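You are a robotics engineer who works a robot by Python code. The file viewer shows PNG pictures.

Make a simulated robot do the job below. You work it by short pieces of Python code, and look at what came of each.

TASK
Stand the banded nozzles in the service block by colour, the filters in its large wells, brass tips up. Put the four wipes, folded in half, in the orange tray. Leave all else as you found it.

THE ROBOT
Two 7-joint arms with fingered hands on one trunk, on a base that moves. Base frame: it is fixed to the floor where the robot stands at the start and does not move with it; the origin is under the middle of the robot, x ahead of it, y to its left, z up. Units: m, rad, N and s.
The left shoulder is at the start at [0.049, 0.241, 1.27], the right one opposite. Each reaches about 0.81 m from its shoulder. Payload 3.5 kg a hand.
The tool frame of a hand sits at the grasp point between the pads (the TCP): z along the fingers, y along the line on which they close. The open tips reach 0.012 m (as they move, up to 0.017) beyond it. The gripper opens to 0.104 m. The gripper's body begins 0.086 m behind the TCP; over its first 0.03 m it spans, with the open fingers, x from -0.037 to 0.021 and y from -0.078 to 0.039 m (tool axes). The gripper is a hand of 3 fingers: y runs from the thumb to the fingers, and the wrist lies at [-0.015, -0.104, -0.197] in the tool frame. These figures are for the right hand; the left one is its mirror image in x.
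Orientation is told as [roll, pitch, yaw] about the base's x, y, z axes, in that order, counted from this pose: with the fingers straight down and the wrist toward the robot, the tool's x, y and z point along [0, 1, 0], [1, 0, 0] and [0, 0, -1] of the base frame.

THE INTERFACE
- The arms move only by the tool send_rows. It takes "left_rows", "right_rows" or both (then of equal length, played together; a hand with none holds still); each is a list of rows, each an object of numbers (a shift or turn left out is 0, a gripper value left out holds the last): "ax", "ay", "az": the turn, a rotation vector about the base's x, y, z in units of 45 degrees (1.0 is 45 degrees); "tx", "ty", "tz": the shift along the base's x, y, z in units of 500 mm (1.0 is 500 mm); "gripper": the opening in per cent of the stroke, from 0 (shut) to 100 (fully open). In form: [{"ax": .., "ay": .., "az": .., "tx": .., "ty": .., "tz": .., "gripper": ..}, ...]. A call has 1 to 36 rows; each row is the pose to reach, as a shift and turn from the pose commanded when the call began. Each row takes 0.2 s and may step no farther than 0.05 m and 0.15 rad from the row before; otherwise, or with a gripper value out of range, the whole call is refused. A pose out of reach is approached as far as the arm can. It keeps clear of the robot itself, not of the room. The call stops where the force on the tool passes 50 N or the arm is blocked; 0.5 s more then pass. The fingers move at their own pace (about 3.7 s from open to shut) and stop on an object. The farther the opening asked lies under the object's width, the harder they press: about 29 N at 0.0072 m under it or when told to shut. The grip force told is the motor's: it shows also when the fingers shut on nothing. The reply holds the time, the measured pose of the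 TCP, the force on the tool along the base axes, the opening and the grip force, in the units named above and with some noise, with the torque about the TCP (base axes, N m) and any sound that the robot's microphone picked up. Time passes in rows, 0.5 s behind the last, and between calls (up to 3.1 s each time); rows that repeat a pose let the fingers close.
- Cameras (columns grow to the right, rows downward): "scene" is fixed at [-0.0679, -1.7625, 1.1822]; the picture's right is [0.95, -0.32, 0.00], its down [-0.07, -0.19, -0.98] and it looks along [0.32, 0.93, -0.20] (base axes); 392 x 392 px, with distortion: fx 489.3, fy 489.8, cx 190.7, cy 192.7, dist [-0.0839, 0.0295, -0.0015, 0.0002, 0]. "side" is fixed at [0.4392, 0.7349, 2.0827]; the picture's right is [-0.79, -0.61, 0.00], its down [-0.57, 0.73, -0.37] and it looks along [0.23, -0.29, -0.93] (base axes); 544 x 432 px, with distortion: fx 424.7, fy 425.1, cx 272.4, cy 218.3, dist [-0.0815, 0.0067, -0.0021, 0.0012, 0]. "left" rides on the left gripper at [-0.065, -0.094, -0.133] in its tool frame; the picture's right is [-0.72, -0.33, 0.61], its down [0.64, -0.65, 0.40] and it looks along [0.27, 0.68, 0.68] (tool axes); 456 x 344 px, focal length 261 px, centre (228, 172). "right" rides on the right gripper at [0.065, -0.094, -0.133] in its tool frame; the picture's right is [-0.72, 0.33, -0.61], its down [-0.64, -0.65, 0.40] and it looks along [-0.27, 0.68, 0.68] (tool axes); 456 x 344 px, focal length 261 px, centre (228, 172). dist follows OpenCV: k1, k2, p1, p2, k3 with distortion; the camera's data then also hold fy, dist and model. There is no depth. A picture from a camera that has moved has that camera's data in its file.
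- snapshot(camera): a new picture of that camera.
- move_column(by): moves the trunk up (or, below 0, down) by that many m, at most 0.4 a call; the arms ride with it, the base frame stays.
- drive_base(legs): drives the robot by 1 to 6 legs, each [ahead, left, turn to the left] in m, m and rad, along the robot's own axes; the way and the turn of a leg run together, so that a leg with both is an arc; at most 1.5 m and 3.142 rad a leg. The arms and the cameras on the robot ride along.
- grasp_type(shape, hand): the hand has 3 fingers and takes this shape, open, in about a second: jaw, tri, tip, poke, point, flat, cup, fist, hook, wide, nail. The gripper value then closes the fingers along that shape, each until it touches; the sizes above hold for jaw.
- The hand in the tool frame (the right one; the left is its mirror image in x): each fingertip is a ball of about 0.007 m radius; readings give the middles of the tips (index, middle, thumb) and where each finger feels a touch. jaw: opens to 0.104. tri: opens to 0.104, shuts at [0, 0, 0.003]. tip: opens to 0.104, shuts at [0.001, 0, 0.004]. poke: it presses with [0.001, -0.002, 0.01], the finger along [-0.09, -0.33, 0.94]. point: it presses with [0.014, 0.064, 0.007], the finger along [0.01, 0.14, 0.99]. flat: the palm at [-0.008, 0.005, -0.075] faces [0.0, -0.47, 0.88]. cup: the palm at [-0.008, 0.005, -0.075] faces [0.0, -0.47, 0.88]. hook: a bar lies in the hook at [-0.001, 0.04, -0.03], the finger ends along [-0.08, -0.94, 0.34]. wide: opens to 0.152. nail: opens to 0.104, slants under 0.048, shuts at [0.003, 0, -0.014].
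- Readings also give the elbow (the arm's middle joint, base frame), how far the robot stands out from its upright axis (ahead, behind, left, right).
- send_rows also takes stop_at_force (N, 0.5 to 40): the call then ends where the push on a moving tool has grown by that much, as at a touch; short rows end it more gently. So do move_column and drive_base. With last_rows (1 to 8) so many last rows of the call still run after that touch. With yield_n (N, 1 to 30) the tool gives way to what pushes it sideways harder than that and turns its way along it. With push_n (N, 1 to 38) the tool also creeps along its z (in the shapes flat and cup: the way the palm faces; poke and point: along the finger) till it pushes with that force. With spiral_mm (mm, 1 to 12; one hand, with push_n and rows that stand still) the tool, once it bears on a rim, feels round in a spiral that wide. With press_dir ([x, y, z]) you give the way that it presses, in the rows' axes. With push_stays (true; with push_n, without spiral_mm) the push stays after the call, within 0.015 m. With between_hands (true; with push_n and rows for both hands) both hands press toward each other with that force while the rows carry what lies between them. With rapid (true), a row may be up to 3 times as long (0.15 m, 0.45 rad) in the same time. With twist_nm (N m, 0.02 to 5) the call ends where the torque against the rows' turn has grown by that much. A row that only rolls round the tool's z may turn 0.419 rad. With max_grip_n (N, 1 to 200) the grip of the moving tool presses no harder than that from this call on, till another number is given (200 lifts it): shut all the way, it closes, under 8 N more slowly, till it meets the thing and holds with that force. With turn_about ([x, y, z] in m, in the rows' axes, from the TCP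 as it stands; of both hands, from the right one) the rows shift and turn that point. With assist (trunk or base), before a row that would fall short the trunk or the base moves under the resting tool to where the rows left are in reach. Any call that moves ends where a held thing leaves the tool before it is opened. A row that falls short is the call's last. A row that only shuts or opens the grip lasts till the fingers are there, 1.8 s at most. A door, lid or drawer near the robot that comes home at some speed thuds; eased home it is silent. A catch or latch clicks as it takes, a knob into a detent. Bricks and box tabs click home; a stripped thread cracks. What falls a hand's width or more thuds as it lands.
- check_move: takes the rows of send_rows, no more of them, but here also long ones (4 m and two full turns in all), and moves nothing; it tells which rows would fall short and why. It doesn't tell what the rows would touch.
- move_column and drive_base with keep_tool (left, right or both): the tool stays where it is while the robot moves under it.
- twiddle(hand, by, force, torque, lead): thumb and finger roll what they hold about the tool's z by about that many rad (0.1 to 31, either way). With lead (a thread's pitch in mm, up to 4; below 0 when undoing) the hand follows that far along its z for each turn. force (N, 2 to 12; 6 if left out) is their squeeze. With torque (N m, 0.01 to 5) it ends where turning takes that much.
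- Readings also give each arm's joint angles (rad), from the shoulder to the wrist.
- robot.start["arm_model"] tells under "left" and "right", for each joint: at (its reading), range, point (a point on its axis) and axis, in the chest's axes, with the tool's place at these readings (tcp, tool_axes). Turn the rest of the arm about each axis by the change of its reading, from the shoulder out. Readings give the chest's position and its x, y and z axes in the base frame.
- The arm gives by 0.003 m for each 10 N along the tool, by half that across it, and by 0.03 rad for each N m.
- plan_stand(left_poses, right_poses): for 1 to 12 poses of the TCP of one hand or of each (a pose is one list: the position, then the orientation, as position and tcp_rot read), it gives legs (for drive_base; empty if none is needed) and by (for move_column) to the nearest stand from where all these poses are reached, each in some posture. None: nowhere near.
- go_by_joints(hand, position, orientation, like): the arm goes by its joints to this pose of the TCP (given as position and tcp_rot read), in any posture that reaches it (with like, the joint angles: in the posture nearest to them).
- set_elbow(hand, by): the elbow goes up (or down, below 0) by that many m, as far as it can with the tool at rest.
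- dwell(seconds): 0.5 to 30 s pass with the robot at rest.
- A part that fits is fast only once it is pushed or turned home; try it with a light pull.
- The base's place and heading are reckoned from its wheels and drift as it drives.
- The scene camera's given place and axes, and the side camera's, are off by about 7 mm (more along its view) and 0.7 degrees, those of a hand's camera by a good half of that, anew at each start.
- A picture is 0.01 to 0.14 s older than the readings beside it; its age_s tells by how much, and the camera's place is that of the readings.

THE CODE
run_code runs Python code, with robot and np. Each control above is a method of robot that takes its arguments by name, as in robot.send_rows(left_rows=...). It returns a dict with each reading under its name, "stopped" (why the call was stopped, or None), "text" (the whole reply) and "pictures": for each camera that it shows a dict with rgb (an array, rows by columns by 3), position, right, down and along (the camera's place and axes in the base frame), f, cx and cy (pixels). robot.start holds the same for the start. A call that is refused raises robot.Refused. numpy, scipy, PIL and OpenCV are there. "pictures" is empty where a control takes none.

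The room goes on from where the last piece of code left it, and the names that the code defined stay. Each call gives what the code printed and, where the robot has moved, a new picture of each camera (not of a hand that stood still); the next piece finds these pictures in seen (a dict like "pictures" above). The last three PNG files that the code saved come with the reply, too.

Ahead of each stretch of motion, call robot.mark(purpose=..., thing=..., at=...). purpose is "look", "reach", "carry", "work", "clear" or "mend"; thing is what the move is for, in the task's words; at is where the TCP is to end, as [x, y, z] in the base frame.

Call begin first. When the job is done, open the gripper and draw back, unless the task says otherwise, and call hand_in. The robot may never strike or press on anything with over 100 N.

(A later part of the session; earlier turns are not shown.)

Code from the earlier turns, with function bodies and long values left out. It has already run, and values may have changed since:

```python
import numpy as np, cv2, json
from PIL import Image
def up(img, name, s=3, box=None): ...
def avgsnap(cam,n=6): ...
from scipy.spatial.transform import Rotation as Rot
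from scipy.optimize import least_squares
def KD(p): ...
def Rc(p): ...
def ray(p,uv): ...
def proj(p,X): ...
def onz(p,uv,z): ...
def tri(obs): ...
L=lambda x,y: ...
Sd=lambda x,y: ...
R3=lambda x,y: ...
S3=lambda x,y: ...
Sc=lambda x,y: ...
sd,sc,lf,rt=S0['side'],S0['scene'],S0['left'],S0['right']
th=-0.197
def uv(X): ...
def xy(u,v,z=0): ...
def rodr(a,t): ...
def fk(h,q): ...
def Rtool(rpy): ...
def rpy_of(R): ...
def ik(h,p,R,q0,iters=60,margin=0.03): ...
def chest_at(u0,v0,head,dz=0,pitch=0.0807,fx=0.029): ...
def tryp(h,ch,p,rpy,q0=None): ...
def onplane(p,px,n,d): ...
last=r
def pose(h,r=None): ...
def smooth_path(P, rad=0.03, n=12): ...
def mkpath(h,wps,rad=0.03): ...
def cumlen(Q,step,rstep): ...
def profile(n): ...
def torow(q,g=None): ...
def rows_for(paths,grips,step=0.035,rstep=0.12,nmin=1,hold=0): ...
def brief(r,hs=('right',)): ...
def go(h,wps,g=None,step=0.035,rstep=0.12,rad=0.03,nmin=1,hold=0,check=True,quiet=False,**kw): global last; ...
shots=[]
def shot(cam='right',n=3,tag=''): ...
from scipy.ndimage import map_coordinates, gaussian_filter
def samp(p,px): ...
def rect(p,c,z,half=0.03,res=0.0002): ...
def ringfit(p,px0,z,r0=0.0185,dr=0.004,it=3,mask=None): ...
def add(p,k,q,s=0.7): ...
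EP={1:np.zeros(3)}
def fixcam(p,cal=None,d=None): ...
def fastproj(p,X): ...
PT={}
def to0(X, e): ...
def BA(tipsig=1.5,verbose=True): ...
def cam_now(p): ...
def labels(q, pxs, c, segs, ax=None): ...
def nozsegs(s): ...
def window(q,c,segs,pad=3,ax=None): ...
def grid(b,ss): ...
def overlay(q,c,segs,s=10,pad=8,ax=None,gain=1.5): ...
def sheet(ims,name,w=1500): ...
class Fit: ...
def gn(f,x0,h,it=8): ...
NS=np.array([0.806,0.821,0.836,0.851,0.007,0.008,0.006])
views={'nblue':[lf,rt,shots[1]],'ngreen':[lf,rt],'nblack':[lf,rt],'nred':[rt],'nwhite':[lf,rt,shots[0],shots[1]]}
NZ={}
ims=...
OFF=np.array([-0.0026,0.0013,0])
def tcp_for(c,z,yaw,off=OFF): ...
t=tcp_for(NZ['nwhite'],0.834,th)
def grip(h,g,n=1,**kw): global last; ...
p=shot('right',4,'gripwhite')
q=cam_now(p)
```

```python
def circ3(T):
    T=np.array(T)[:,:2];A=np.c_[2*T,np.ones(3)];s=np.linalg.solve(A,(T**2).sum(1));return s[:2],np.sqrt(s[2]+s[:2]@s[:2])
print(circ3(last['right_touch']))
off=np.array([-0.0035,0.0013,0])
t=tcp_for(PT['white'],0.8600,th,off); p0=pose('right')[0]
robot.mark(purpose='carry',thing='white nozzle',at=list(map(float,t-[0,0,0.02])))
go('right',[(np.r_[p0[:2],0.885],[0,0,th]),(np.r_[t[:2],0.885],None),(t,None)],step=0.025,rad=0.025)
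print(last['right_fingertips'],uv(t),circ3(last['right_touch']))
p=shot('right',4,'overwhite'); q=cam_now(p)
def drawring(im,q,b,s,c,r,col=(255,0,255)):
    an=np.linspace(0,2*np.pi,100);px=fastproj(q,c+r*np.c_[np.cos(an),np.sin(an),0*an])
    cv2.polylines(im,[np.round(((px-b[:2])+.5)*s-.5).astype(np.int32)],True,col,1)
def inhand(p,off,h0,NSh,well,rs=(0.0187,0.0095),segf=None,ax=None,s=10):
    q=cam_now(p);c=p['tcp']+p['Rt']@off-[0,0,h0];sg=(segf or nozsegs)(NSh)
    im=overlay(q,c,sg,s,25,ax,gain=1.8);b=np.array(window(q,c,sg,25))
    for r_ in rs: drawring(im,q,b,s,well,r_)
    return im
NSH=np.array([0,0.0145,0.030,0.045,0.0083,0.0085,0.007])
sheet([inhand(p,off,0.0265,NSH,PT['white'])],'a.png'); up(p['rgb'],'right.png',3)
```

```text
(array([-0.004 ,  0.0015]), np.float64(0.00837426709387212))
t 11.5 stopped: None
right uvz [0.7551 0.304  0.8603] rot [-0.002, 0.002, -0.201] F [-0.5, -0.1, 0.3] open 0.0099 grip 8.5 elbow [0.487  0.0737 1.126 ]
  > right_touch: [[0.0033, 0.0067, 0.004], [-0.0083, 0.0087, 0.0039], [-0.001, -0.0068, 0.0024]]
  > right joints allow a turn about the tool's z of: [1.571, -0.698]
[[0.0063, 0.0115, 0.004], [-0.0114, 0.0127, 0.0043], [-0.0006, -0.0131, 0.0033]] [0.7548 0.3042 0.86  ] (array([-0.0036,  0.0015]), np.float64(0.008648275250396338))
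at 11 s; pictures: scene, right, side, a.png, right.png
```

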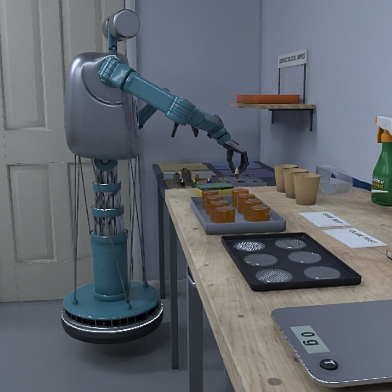

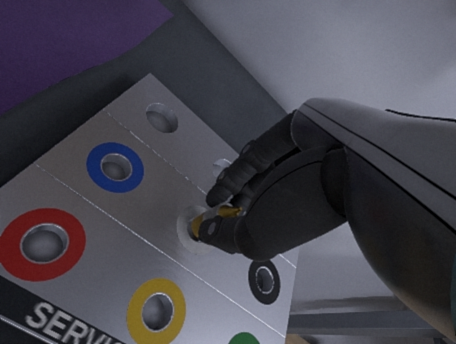

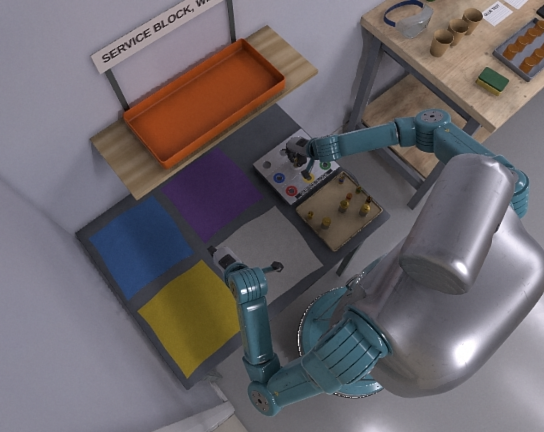

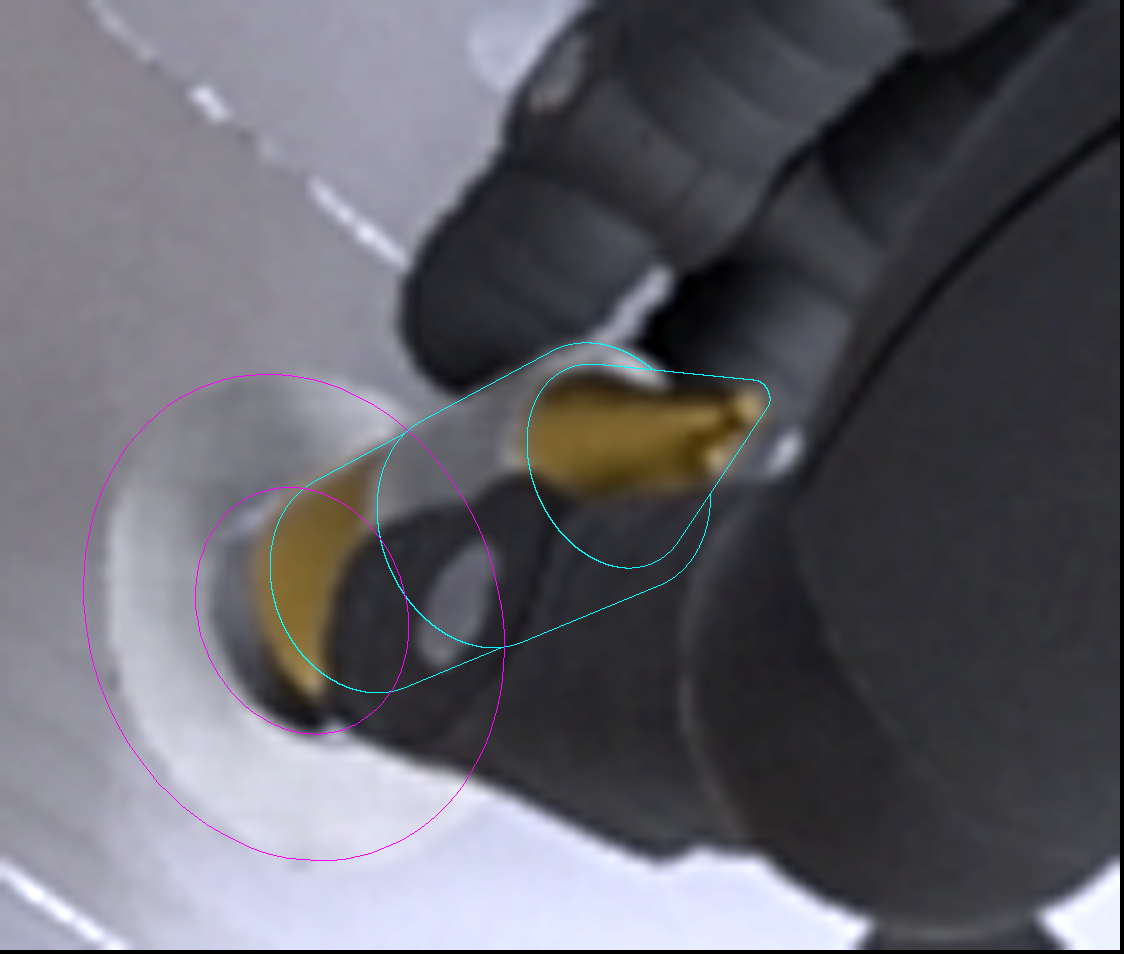

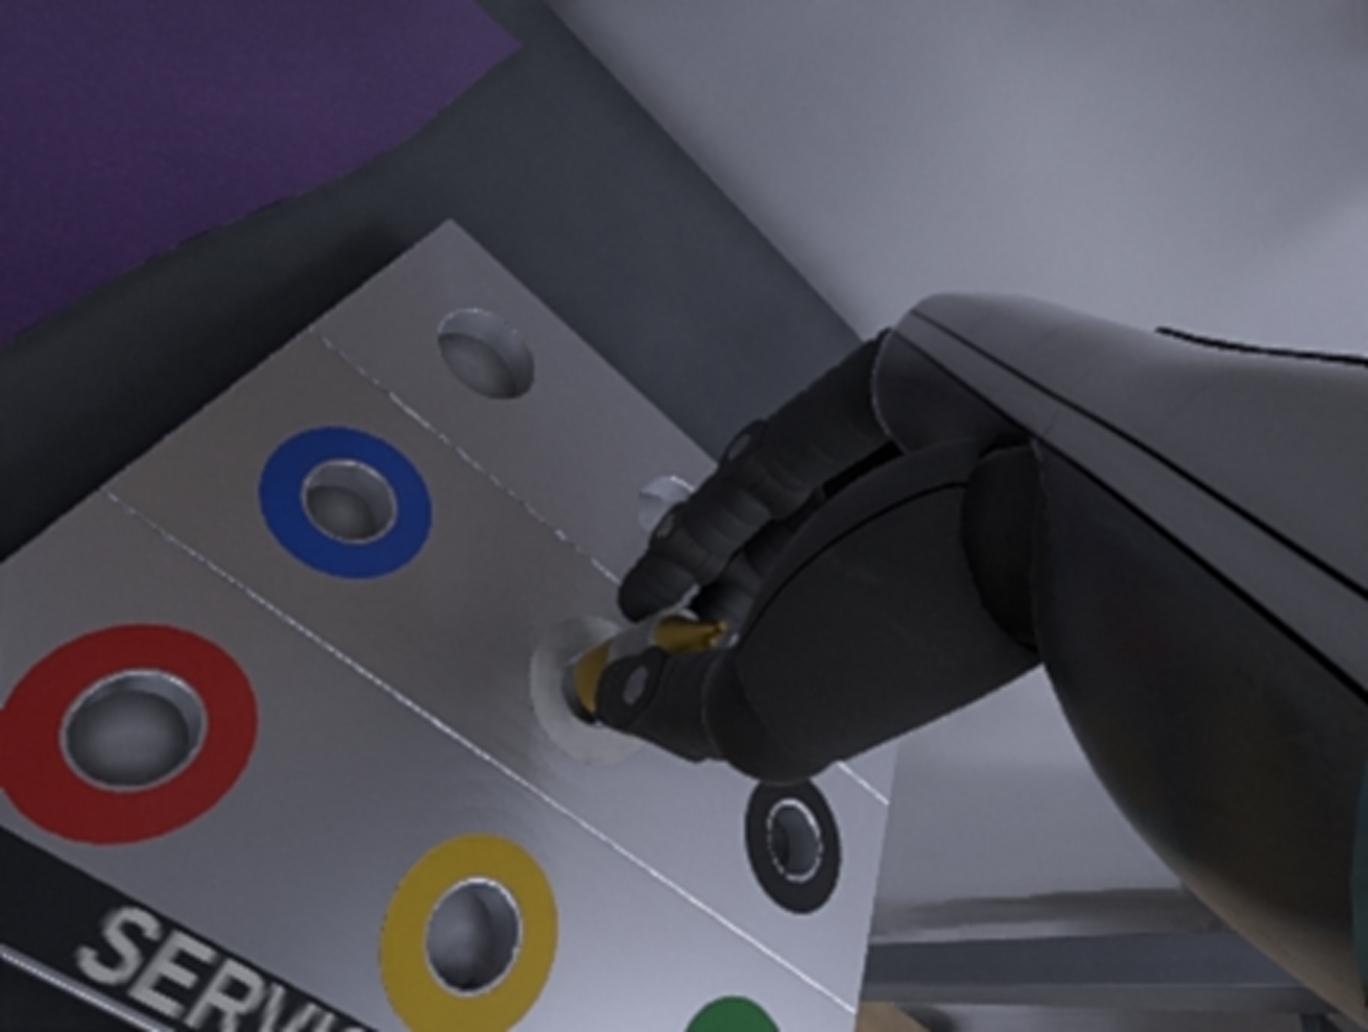

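```python
for s_ in shots: s_['ep']=1
def addrings(p,names,r0=0.0187):
    q=cam_now(p)
    for k in names:
        px0=fastproj(q,PT[k]); px,r_,e,n=ringfit(q,px0,PT[k][2],r0=r0,dr=0.003); print(k,px-px0,round(r_,5),round(e,5),n); add(p,k,px,0.25)
pa=shots[2];pw=shots[4]
addrings(pa,['red','blue']); addrings(pw,['red','blue','yellow','black'])
add(pa,'b_fl',R3(701,84));add(pw,'b_fl',R3(451,219));add(pa,'c_wfr',R3(399,209));add(pa,'c_pnr',R3(464,136));add(pw,'c_pfr',R3(523,45))
add(pa,'w1',R3(738,173),.5);add(pw,'w1',R3(485,353),.5)
BA(verbose=False)
q=cam_now(pw)
sheet([np.clip(rect(q,PT[k],PT[k][2],0.022,0.0001)*1.6,0,255).astype(np.uint8) for k in ['red','blue','yellow','black','w1','white']],'b.png')
for k in ['red','blue','yellow','black']: 
    px,r_,e,n=ringfit(q,fastproj(q,PT[k]),PT[k][2],r0=0.0105,dr=0.0015); print(k,px-fastproj(q,PT[k]),r_,e,n)
```

```text
red [0.0983 0.279 ] 0.01873 5e-05 72
blue [-0.0424  0.4744] 0.01876 7e-05 72
red [4.0823 0.4912] 0.01901 4e-05 58
blue [3.063  0.6157] 0.01895 4e-05 72
yellow [3.1277 0.2209] 0.01895 3e-05 54
black [ 1.6025 -0.0102] 0.01875 7e-05 68
cost 17.361475259578153 zb 0.8255120656065686 0.0019274149550965068 zt 0.8032337385865045 drift [-0.003  -0.0012 -0.0032]
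left [-0.0005  0.0005  0.0034  0.0012 -0.0054 -0.0014] [0.002  0.0019 0.0023 0.0035 0.0035 0.0033]
right [ 0.0014  0.0041 -0.0026 -0.0088  0.0084  0.0084] [0.0008 0.0008 0.0025 0.0025 0.0027 0.0028]
side [ 0.0016  0.0009 -0.0009 -0.0028  0.0014 -0.0047] [0.0062 0.0062 0.005  0.0045 0.0046 0.0049]
b_fl [0.8538 0.4087 0.8255]
black [0.7565 0.2247 0.8255]
blue [0.757  0.3745 0.8255]
c_pfr [0.9939 0.4508 0.8036]
c_pnr [0.7449 0.4498 0.8029]
c_wfr [0.6971 0.4426 0.8033]
c_wnr [0.446  0.4606 0.8032]
c_ynr [0.4548 0.7361 0.8032]
green [0.6946 0.2247 0.8255]
nblack [0.507  0.2029 0.8526]
nblue [0.6189 0.2196 0.8513]
ngreen [0.5544 0.2015 0.8522]
nred [0.5573 0.2443 0.8511]
nwhite [0.6149 0.3258 0.8489]
red [0.6952 0.3746 0.8255]
w1 [0.8214 0.375  0.8255]
w2 [0.8214 0.3001 0.8255]
w3 [0.8206 0.2248 0.8255]
white [0.7569 0.2995 0.8255]
yellow [0.6949 0.2997 0.8255]
red [ 0.1393 -0.1371] 0.010693288769075555 8.872795312015597e-05 72
blue [0.0161 0.2286] 0.010819247901638688 3.869936320379311e-05 72
yellow [-0.4626 -1.3126] 0.010203039308500849 8.932241807860491e-05 72
black [-0.0665 -0.0476] 0.011125695579715487 9.226469008354402e-05 72
at 11 s; pictures: b.png
```

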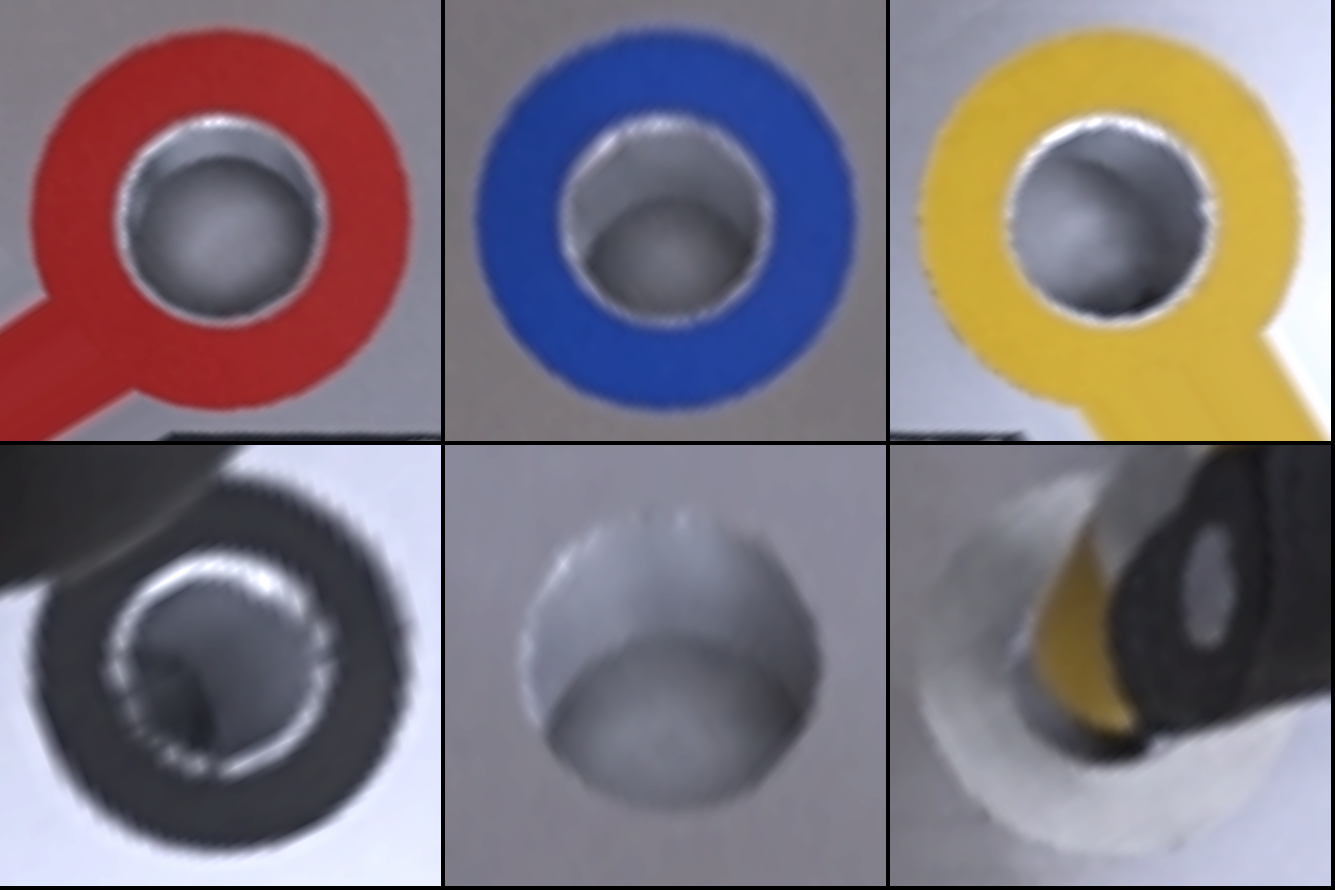

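```python
print(pw['d'],pa['d'])
# refit the nozzle shape in the close view, fingers masked
def darkmask(thr=60,k=3):
    def f(im,b): return ~(cv2.dilate((im.max(-1)<thr).astype(np.uint8),np.ones((k,k),np.uint8))>0)
    return f
x=NZ['nwhite'].copy()
for rep in range(2):
    fs=[Fit(cam_now(p),np.r_[x[:2],0],nozsegs(x[2:]),maskf=darkmask(50) if p is pa else None) for p in [rt,shots[0],shots[1],pa]]
    x=gn(lambda x:np.concatenate([f_.res(np.r_[x[:2],0],nozsegs(x[2:])) for f_ in fs]),x,0.0003,6)
print('white',uv(x[:2]),x[2:])
NZ['nwhite']=x
xb=NZ['nblue'].copy()
for rep in range(2):
    fs=[Fit(cam_now(p),np.r_[xb[:2],0],nozsegs(xb[2:])) for p in [rt,shots[1],pa]]
    xb=gn(lambda x:np.concatenate([f_.res(np.r_[x[:2],0],nozsegs(x[2:])) for f_ in fs]),xb,0.0003,6)
print('blue',uv(xb[:2]),xb[2:]); NZ['nblue']=xb
NSH=np.r_[x[2:6]-x[2],x[6:]]; print(NSH)
qa=cam_now(pa); print('nozzle foot in tool frame before grip',pa['Rt'].T@(np.r_[x[:2],x[2]]-pa['tcp']-pa['d'][:3]))
q=cam_now(pw); h0=pa['tcp'][2]+pa['d'][2]-x[2]
c0=pw['tcp']+pw['d'][:3]+pw['Rt']@off-[0,0,h0]
F=Fit(q,c0,nozsegs(NSH),maskf=darkmask(50),ring=1)
y=gn(lambda y:F.res(np.r_[y[:2],c0[2]],nozsegs(NSH),y[2:]),np.r_[c0[:2],0,0],[.0003,.0003,.01,.01],12)
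c=np.r_[y[:2],c0[2]];print(uv(c),y[2:],'well-foot',uv(PT['white']-c))
im=overlay(q,c,nozsegs(NSH),10,25,y[2:],1.8);b=np.array(window(q,c,nozsegs(NSH),25))
for r_ in(0.0189,0.0107): drawring(im,q,b,10,PT['white'],r_)
sheet([im,overlay(qa,np.r_[x[:2],0],nozsegs(x[2:]),8,8)],'a.png',1700)
```

```text
[ 0.      0.0005 -0.0003 -0.      0.0004 -0.0001] [-0.0001 -0.0001  0.0002  0.0001 -0.0003 -0.    ]
white [0.6146 0.3255 0.    ] [0.8071 0.8213 0.8371 0.8489 0.0089 0.0092 0.0069]
blue [0.6194 0.2202 0.    ] [0.8063 0.8212 0.8367 0.8499 0.0084 0.0083 0.0071]
[0.     0.0142 0.03   0.0418 0.0089 0.0092 0.0069]
nozzle foot in tool frame before grip [-0.0032  0.0011  0.0268]
[0.7553 0.3005 0.8332] [-0.0214 -0.0307] well-foot [ 0.0016 -0.001  -0.0076]
at 11 s; pictures: a.png
```

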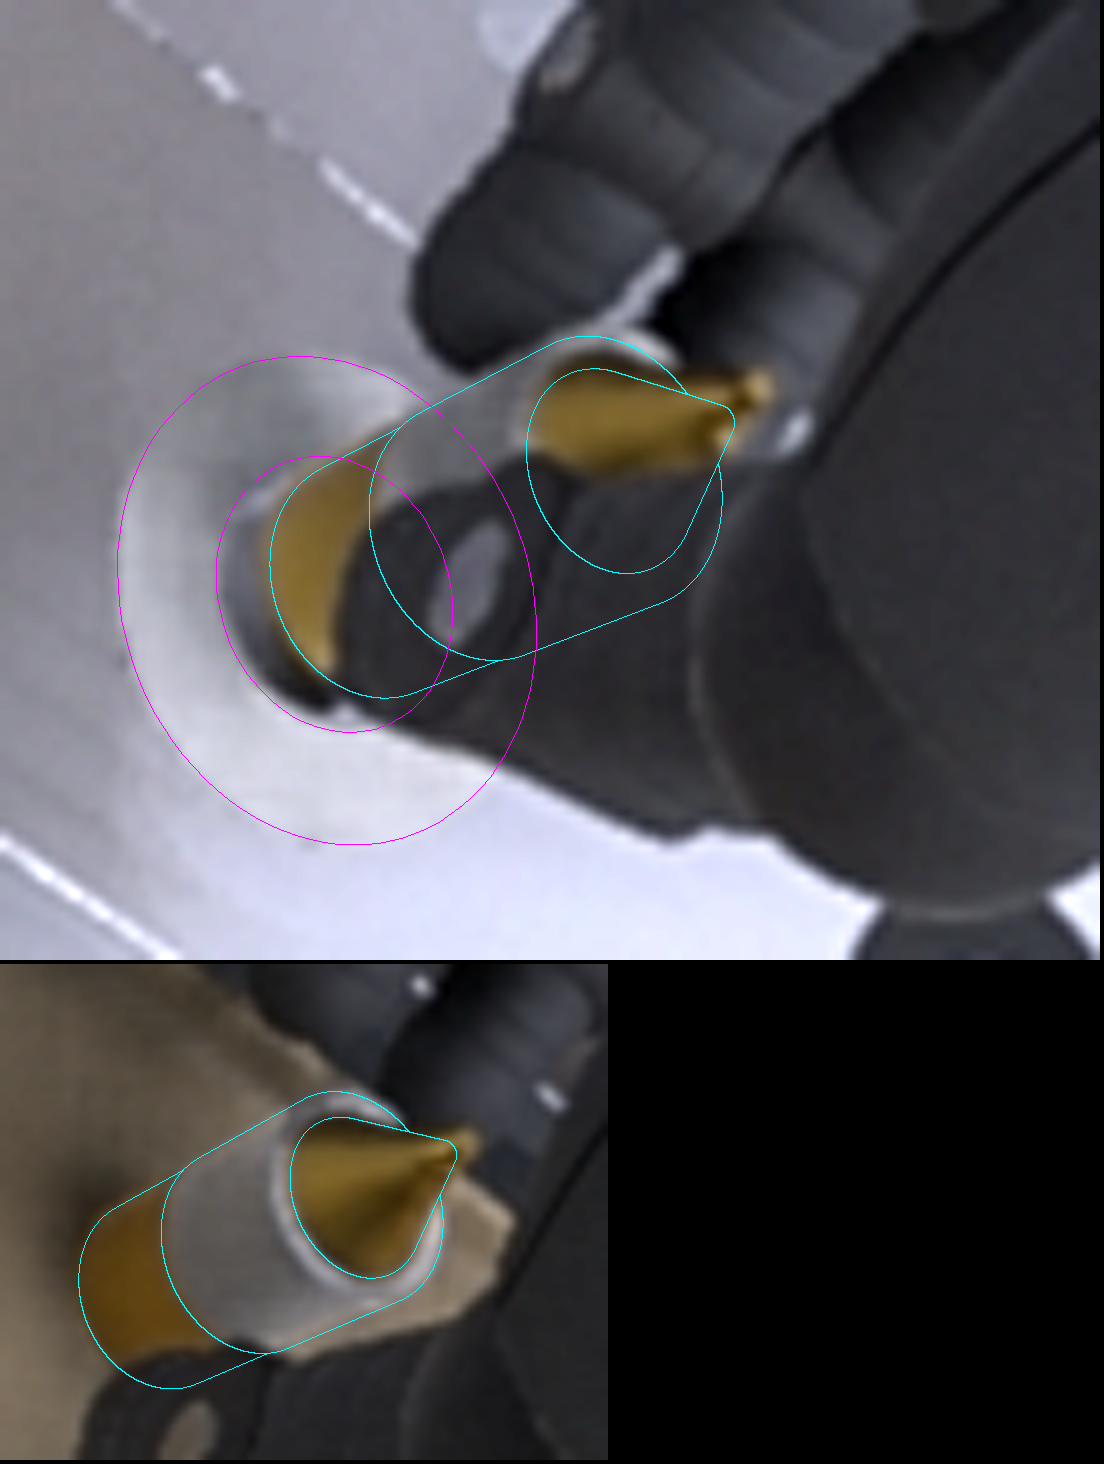

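```python
p0=pose('right')[0]; t=p0+xy(0.0015,-0.001)
def descend(h,shift,dz,f=4,step=0.005):
    global last
    n=int(np.ceil(dz/step)); rows=[torow(np.r_[shift[0],shift[1],-dz*(i+1)/n,0,0,0]) for i in range(n)]
    last=robot.send_rows(**{h+'_rows':rows},stop_at_force=f); brief(last,(h,)); return last
descend('right',xy(0.0015,-0.001),p0[2]-0.8365)
p=shot('right',3,'inwhite'); up(p['rgb'],'right.png',8,(150,160,300,290))
```

```text
t 13.2 stopped: stopped in row 5 (right hand): the force on the tool changed by as much as was asked; the commanded pose now lies on the row's line, as far along as the tool got
right uvz [0.7566 0.3028 0.8411] rot [-0.004, 0.002, -0.194] F [-0.7, 0.0, 0.6] open 0.0113 grip 9.7 elbow [0.4838 0.0792 1.117 ]
  > right_touch: [[0.003, 0.0069, 0.0043], [-0.008, 0.0096, 0.0029], [-0.0011, -0.0078, 0.0029]]
  > right joints allow a turn about the tool's z of: [1.396, -0.698]
  > stopped in row 5 (right hand): the force on the tool changed by as much as was asked; the commanded pose now lies on the row's line, as far along as the tool got
at 13 s; pictures: scene, right, side, right.png
```

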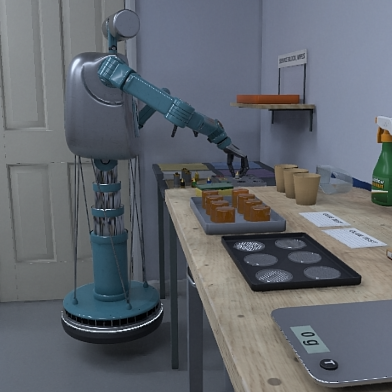

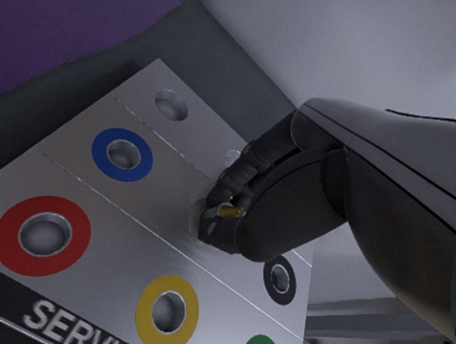

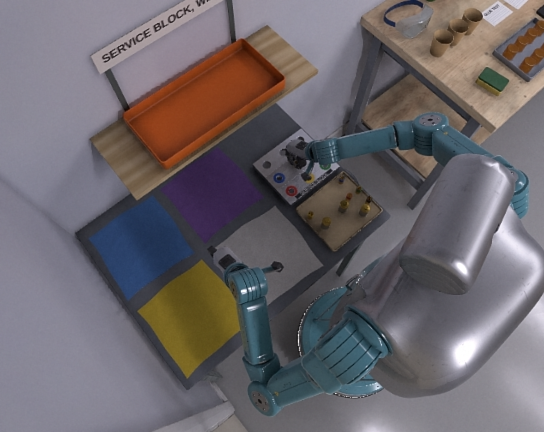

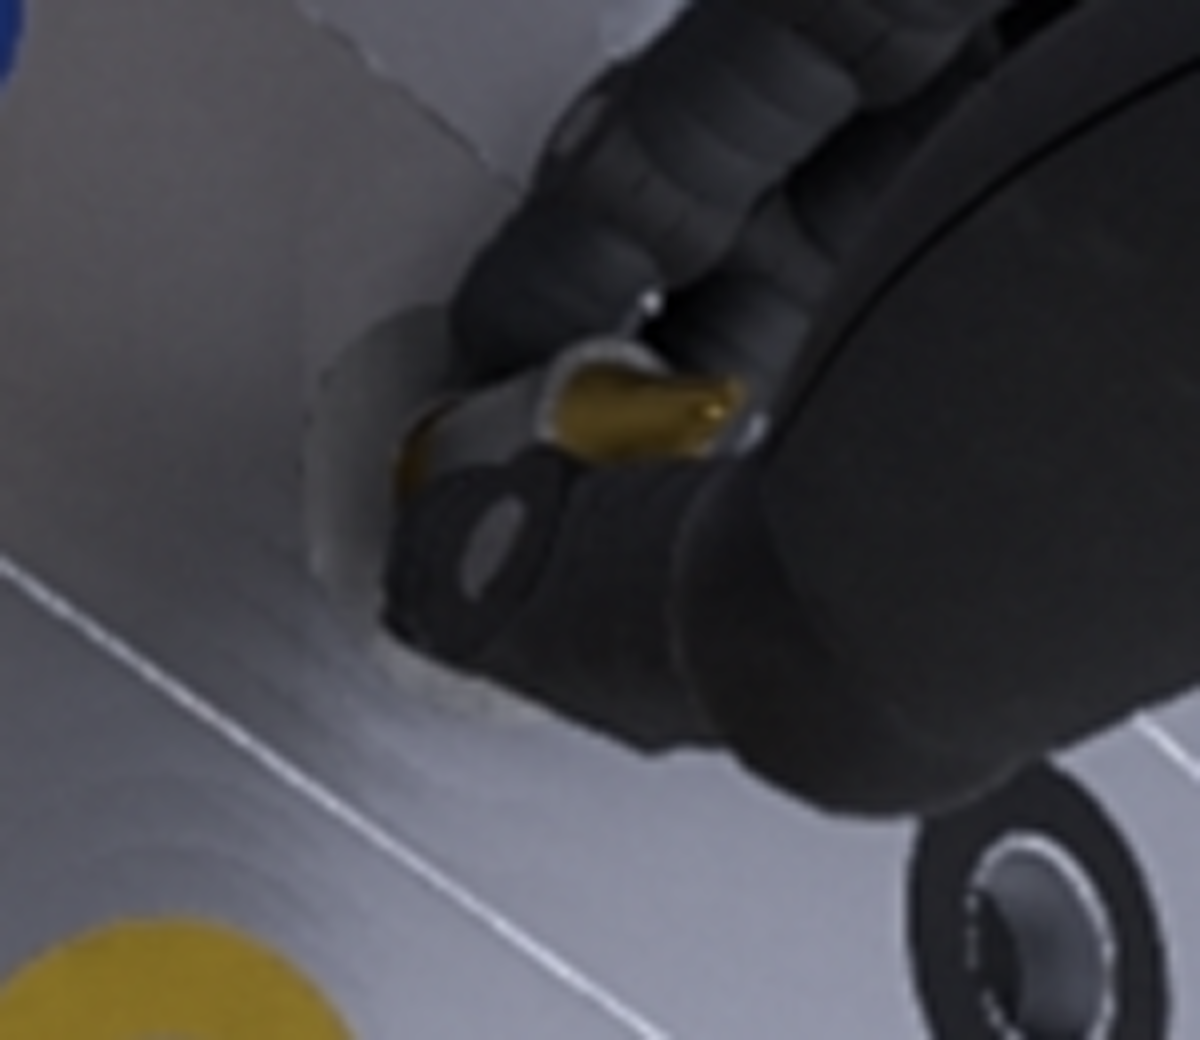

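```python
NSH=np.array([0,0.0146,0.0302,0.0448,0.0085,0.0086,0.007]); ZF=0.8068
def fitxy(views,c,segs,z=ZF,masks=None,reps=2):
    x=np.array(c[:2],float)
    for rep in range(reps):
        fs=[Fit(cam_now(p),np.r_[x,z],segs,maskf=masks) for p in views]
        x=gn(lambda x:np.concatenate([f_.res(np.r_[x,z],segs) for f_ in fs]),x,0.0003,8)
    return x
POS={}
ims=[]
for n,vs,c in [('yellow',[shots[0],shots[1],pa],xy(0.594,0.383)),('blue',[shots[1],pa],PT['nblue']),('green',[lf,rt],PT['ngreen']),('black',[lf,rt],PT['nblack']),('red',[rt],PT['nred'])]:
    POS[n]=fitxy(vs,c,nozsegs(NSH));print(n,uv(POS[n])); ims+=[overlay(cam_now(p),np.r_[POS[n],ZF],nozsegs(NSH),6,4) for p in vs]
def filsegs(s):
    z1,z2,z3,z4,r0,r1,r2,r3=s
    return [(0,z1,r0,r0,1,1),(z1,z2,r1,r1,2,2),(z2,z3,r2,r2,3,4),(z3,z4,r3,r3,5,6)]
FS=np.array([0.008,0.052,0.057,0.061,0.0135,0.0128,0.0135,0.006])
for n,vs,c in [('f3',[lf,shots[1],pa],xy(0.536,0.372)),('f2',[lf,rt],xy(0.54,0.289)),('f1',[lf],xy(0.487,0.249))]:
    x=np.r_[c[:2],FS]
    if n=='f3':
        x[:2]=fitxy(vs,x,filsegs(FS))
        for rep in range(2):
            fs=[Fit(cam_now(p),np.r_[x[:2],ZF],filsegs(x[2:]),ss=3) for p in vs]
            x=gn(lambda x:np.concatenate([f_.res(np.r_[x[:2],ZF],filsegs(x[2:])) for f_ in fs]),x,0.0003,8)
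        FS=x[2:];print(FS)
    POS[n]=fitxy(vs,x,filsegs(FS));print(n,uv(POS[n])); ims+=[overlay(cam_now(p),np.r_[POS[n],ZF],filsegs(FS),5,4) for p in vs]
sheet(ims,'a.png')
```

```text
yellow [0.5925 0.3841 0.    ]
blue [0.6193 0.2203 0.    ]
green [0.5561 0.202  0.    ]
black [0.5084 0.203  0.    ]
red [0.5582 0.2447 0.    ]
[0.011  0.0476 0.0538 0.0662 0.0149 0.0138 0.013  0.0072]
f3 [0.5375 0.3719 0.    ]
f2 [0.5423 0.2897 0.    ]
f1 [0.4908 0.248  0.    ]
at 13 s; pictures: a.png
```

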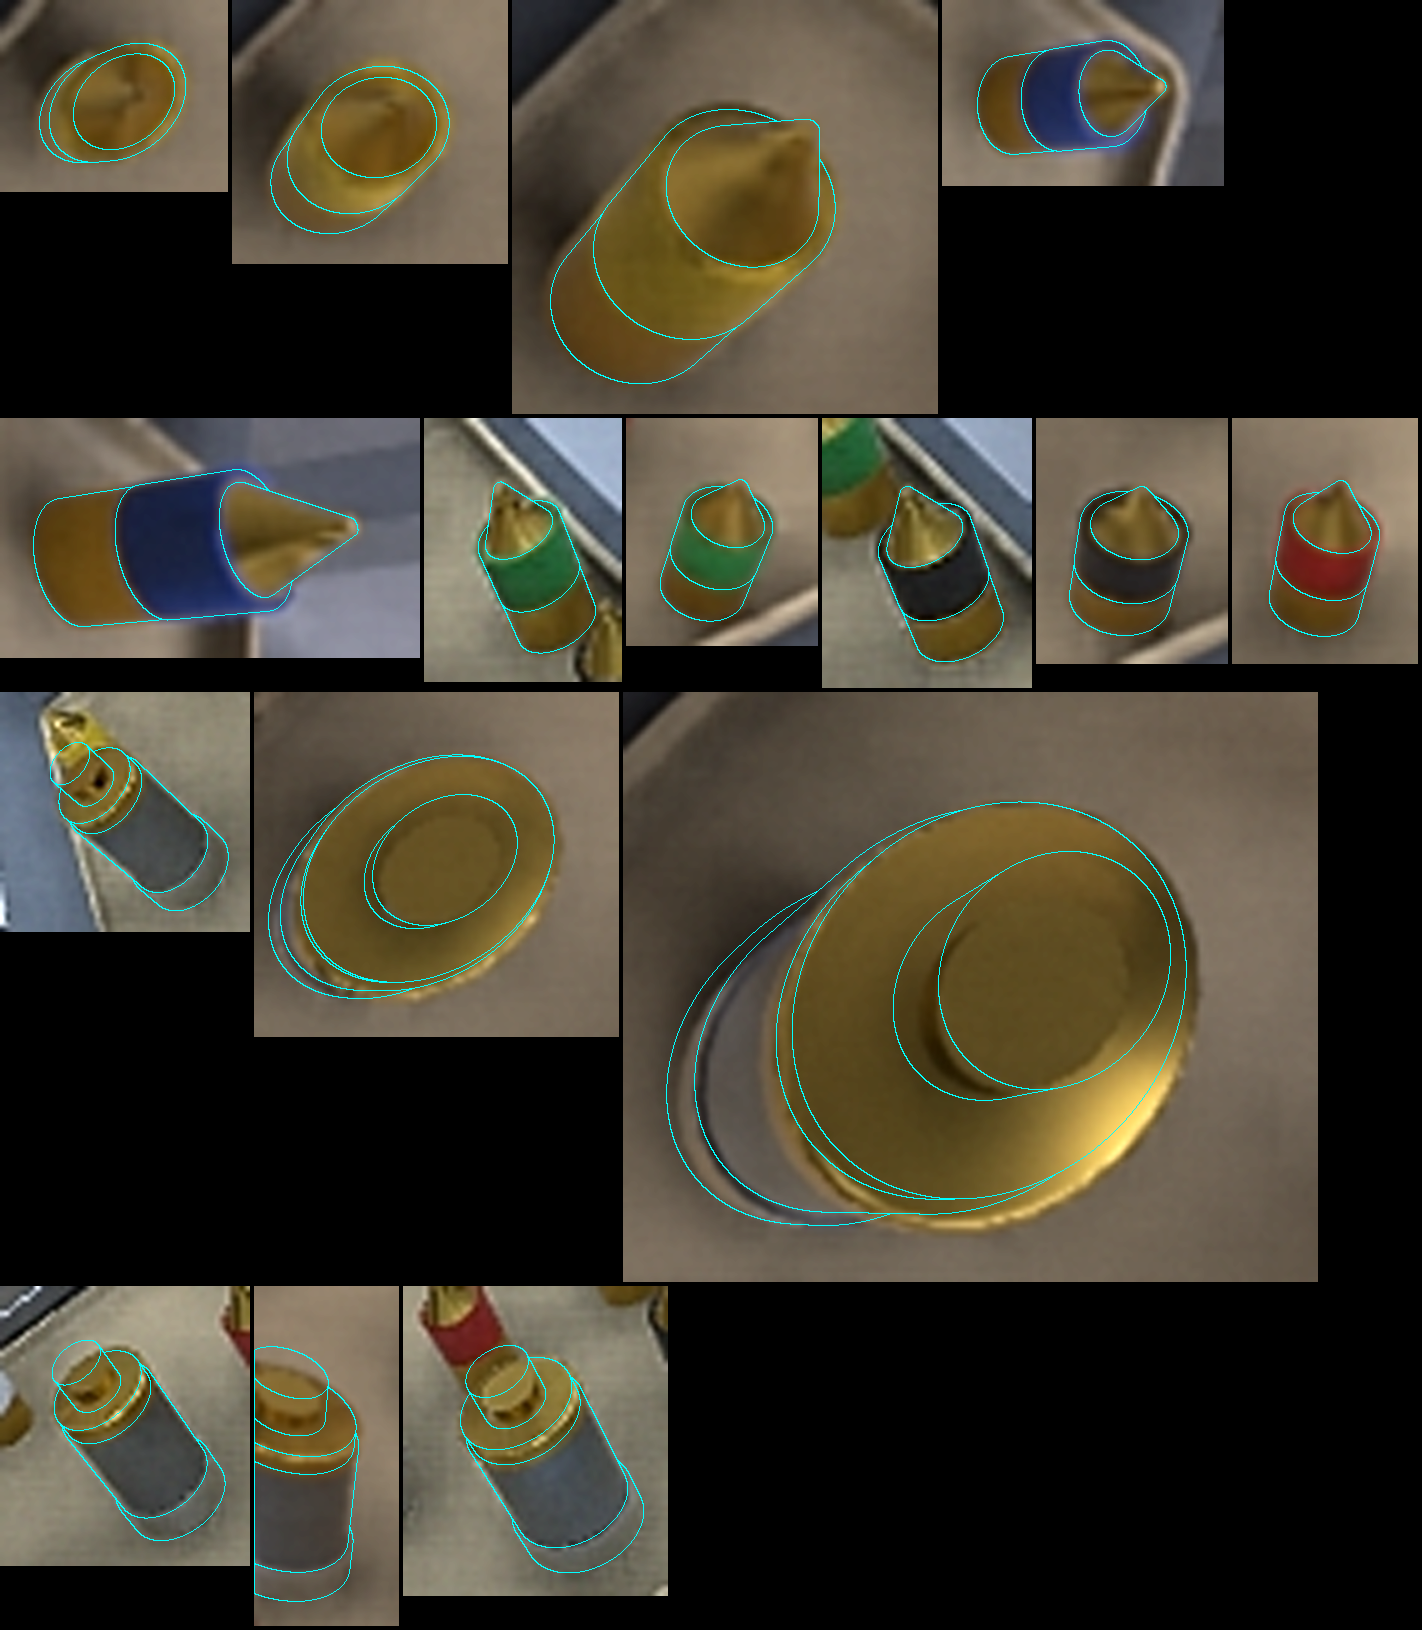

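```python
def release(h,g,up_,thing,step=0.018):
    global last
    p0=pose(h)[0]
    robot.mark(purpose='clear',thing=thing,at=list(map(float,p0+[0,0,up_])))
    rows=rows_for({h:mkpath(h,[(p0+[0,0,up_],None)])},{h:g},step)[h+'_rows']
    last=robot.send_rows(**{h+'_rows':[dict(gripper=float(g))]+rows}); brief(last,(h,))
OFF=np.array([-0.0032,0.0013,0])
def reach(name,thing,yaw,zg=0.834,zh=0.888,g=None,off=None,pre=None):
    t=tcp_for(POS[name],zg,th+yaw,OFF if off is None else off); p0=pose('right')[0]
    robot.mark(purpose='reach',thing=thing,at=list(map(float,t)))
    go('right',(pre or [])+[(np.r_[t[:2],zh],[0,0,th+yaw]),(t,None)],g=g,step=0.028,rad=0.018)
    print('target',uv(t)); return t
release('right',31,0.04,'white nozzle')
p=shot('right',3,'leftwhite'); im1=cv2.resize(p['rgb'][150:300,120:300],None,fx=4,fy=4,interpolation=cv2.INTER_CUBIC)
reach('yellow','yellow nozzle',-0.45)
pg=shot('right',3,'atyellow'); q=cam_now(pg)
sheet([im1,overlay(q,np.r_[POS['yellow'],ZF],nozsegs(NSH),7,30)],'a.png',1700)
```

```text
t 15.5 stopped: None
right uvz [0.756  0.303  0.8815] rot [-0.002, 0.002, -0.194] F [-0.5, 0.1, -0.5] open 0.0333 grip 0.0 elbow [0.4872 0.0677 1.132 ]
  > right joints allow a turn about the tool's z of: [1.571, -1.745]
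t 17.9 stopped: None
right uvz [0.5926 0.3875 0.8339] rot [-0.003, 0.002, -0.646] F [-0.3, 0.3, 0.4] open 0.0333 grip 0.1 elbow [0.4547 0.1438 1.056 ]
  > right joints allow a turn about the tool's z of: [1.222, -1.92]
target [0.5928 0.3876 0.834 ]
at 18 s; pictures: scene, right, side, a.png
```

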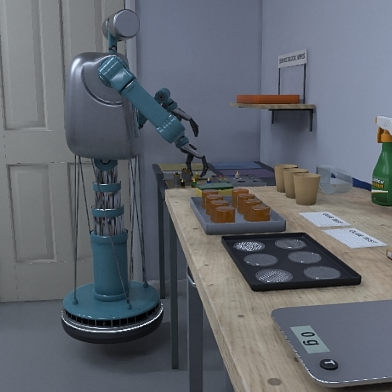

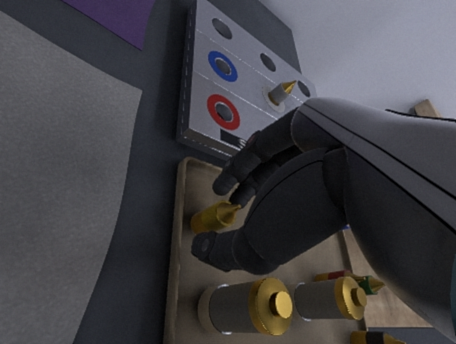

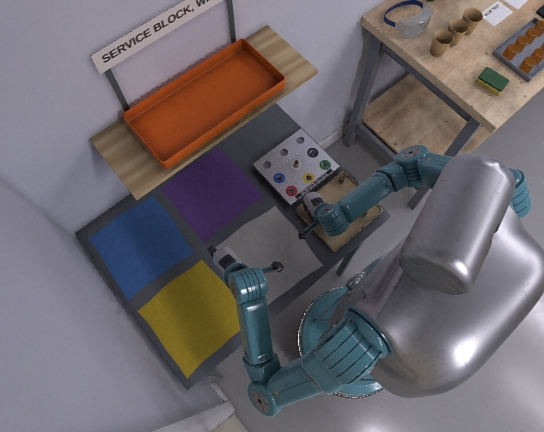

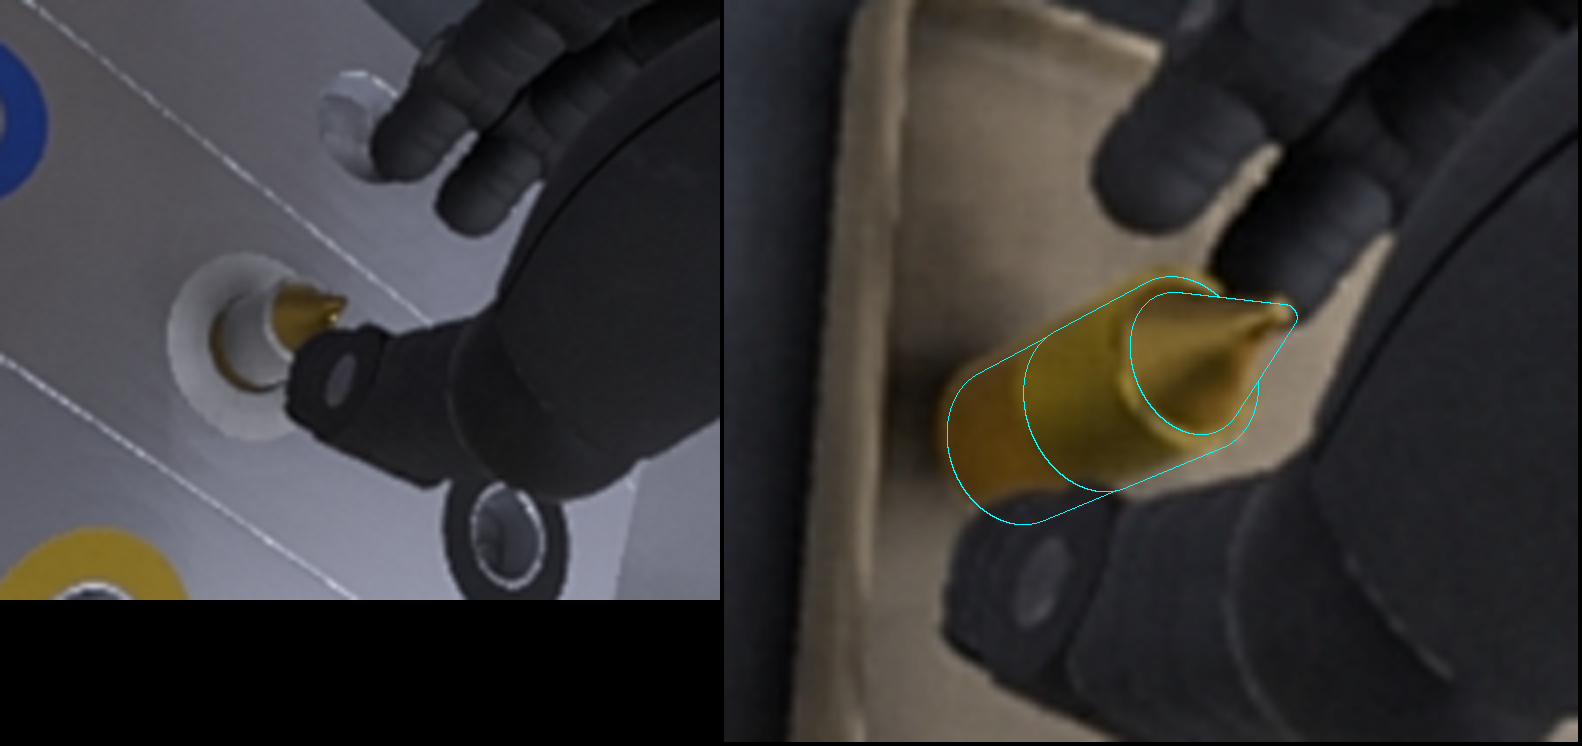

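```python
def heldoff(default):
    T=last.get('right_touch')
    try:
        T=[t_ for t_ in T if t_ is not None and len(t_)==3]
        c,r=circ3(T); print('touch circle',c,r); return c,r
    except Exception as e: print('touch?',T); return None,None
def carry(well,thing,off,zc=0.882,zh=0.8585,yaw=0,via=None,first=None):
    p0=pose('right')[0]; t=tcp_for(PT[well],zh,th+yaw,off)
    robot.mark(purpose='carry',thing=thing,at=list(map(float,t-[0,0,0.018])))
    go('right',[(np.r_[p0[:2],zc] if first is None else first,None)]+(via or [])+[(np.r_[t[:2],zc],[0,0,th+yaw]),(t,None)],step=0.026,rad=0.02)
    print('target',uv(t))
def look_held(tag,well,off,h0=0.027,rings=(),segf=None,sh=None,rs=(0.0189,0.0107)):
    p=shot('right',4,tag); p['ep']=1; q=cam_now(p)
    # local shift from the rings in view
    ds=[]
    for k in rings:
        px0=fastproj(q,PT[k])
        try: px,r_,e,n=ringfit(q,px0,PT[k][2],r0=0.0189,dr=0.003)
        except Exception: continue
        d=onz(q,px,PT[k][2])-PT[k]; print(k,uv(d),round(r_,4),round(e,5),n)
        if e<0.00015 and n>35 and abs(r_-0.0189)<0.0005: ds.append(d); add(p,k,px,0.25)
    dw=np.mean(ds,0) if ds else np.zeros(3)
    w=PT[well]+dw; c=p['tcp']+p['Rt']@np.r_[off[:2],h0]
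    print('well - foot',uv(w-c))
    sg=(segf or nozsegs)(NSH if sh is None else sh); im=overlay(q,c,sg,10,20,None,1.8);b=np.array(window(q,c,sg,20))
    for r_ in rs: drawring(im,q,b,10,w,r_)
    sheet([im],'a.png'); return w,c
grip('right',0,max_grip_n=12); heldoff(OFF)
off=np.array([-0.0033,0.0010,0])
carry('yellow','yellow nozzle',off); heldoff(OFF)
w,c=look_held('overyellow','yellow',off,rings=['red','blue','green'])
```

```text
t 20.2 stopped: None
right uvz [0.5928 0.3871 0.8335] rot [-0.003, 0.002, -0.646] F [-0.3, 0.2, 0.4] open 0.0125 grip 8.8 elbow [0.4548 0.1428 1.056 ]
  > left_mean force: [-0.19, -0.01, 0.03]
  > right_mean force: [-0.33, -0.01, 0.5]
  > right_touch: [[0.0017, 0.0046, 0.0032], [-0.0084, 0.0074, 0.0026], [-0.0017, -0.0078, 0.0024]]
  > right joints allow a turn about the tool's z of: [1.222, -1.92]
[[0.006, 0.0059, 0.0016], [-0.0104, 0.0132, 0.0044], [0.0012, -0.0139, 0.002]]
touch circle [-0.0051 -0.0002] 0.008305603440416299
t 22.5 stopped: None
right uvz [0.6939 0.3033 0.8588] rot [0.005, -0.002, -0.199] F [0.1, 0.0, -0.2] open 0.0078 grip 12.0 elbow [0.4642 0.0447 1.117 ]
  > right_touch: [[0.0008, 0.0014, 0.0032], [-0.0102, 0.0084, 0.004], [-0.0017, -0.0062, 0.0031]]
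  > right joints allow a turn about the tool's z of: [2.269, -0.873]
target [0.6939 0.303  0.8585]
touch circle [-0.0078  0.    ] 0.008715690822109705
red [ 0.0001 -0.0001  0.    ] 0.0189 4e-05 72
blue [-0.     -0.0002  0.    ] 0.0189 6e-05 72
green [0.0002 0.     0.    ] 0.019 8e-05 65
well - foot [ 0.0001 -0.0005 -0.0063]
at 23 s; pictures: scene, right, side, a.png
```

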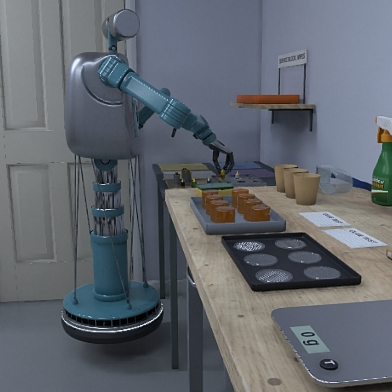

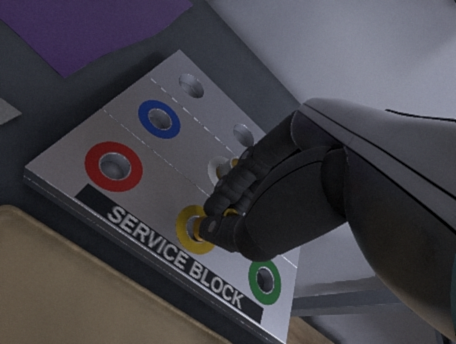

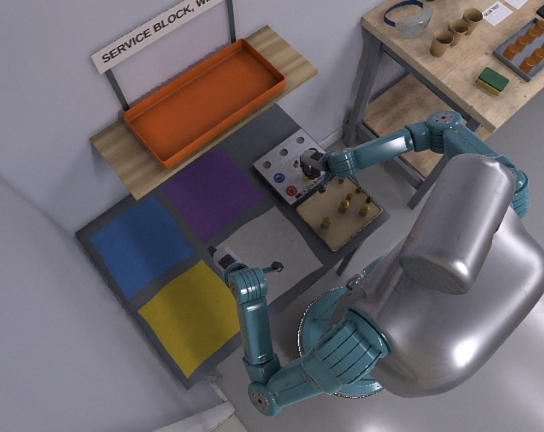

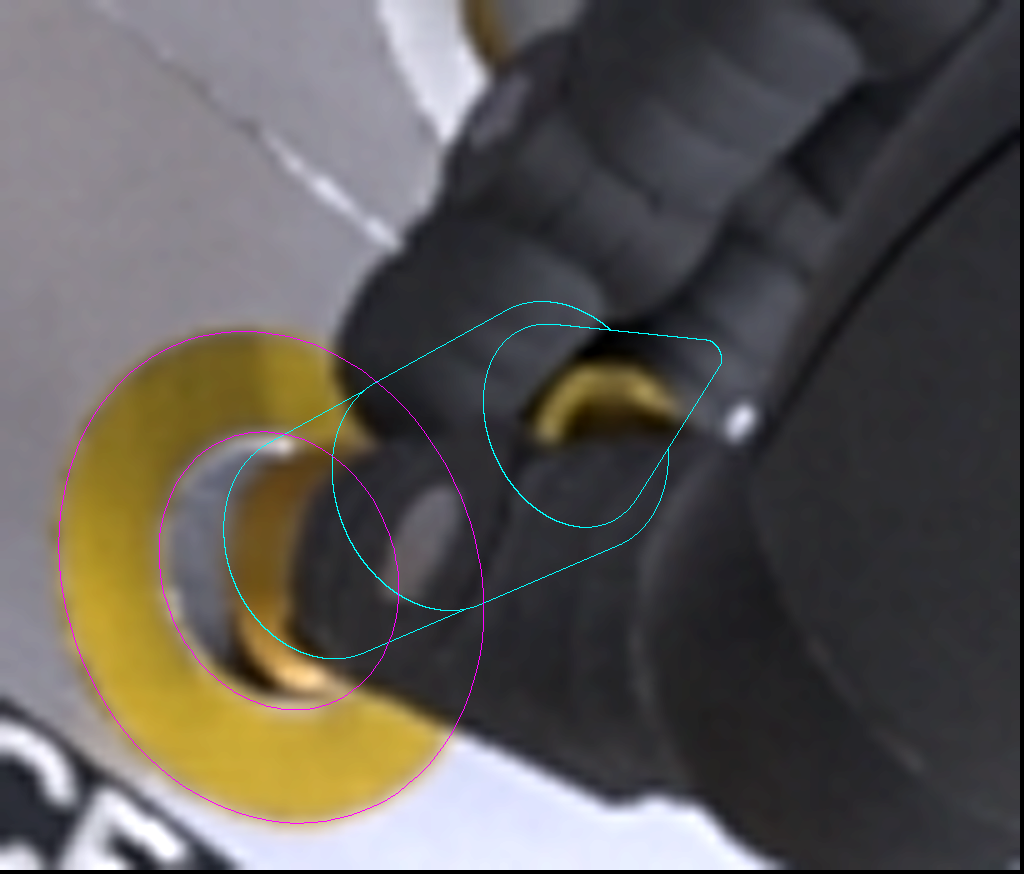

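```python
p=shots[-1];q=cam_now(p);b=np.array(window(q,c,nozsegs(NSH),20))
def P10(L_,b,s=10): return np.array(L_,float)/s-.5+b[:2]
foot=P10([(262,462),(235,510),(226,570),(237,630),(265,675),(310,693)],b)
top=P10([(533,425),(558,380),(605,360),(650,376),(680,412)],b)
def circ_res(q,px,c,n,r):
    out=[]
    for u_ in px:
        o,d=ray(q,u_);X=o+d*((c-o)@n)/(d@n);out.append(np.linalg.norm(X-c)-r)
    return np.array(out)
def f(y):
    c_=p['tcp']+p['Rt']@y[:3];n=p['Rt']@np.array([y[3],y[4],-1]);n/=np.linalg.norm(n)
    mid=y[:2]+y[3:5]*(y[2]-0.0035)
    return np.r_[circ_res(q,foot,c_,n,0.0085)/.0003,circ_res(q,top,c_+n*0.0302,n,0.0085)/.0003,(mid-[-0.0078,0])/.0007,(y[2]-0.027)/.001]
s=least_squares(f,[-0.005,0,0.027,0,0]);print(s.x,s.fun)
y=s.x;cf=p['tcp']+p['Rt']@y[:3];n=p['Rt']@np.array([y[3],y[4],-1]);print('well-foot',uv(w-cf),'axis',uv(n))
```

```text
[-0.0032 -0.0023  0.026  -0.1719  0.0782] [ 1.8766 -0.7798 -0.5766  1.0145  1.9494  0.2618  1.7238 -0.785  -1.0184  1.139   1.926   1.0318 -0.7422 -0.9619]
well-foot [ 0.0034 -0.0006 -0.0072] axis [ 0.0758 -0.1771  0.9993]
at 23 s; pictures: none, as the robot has not moved
```

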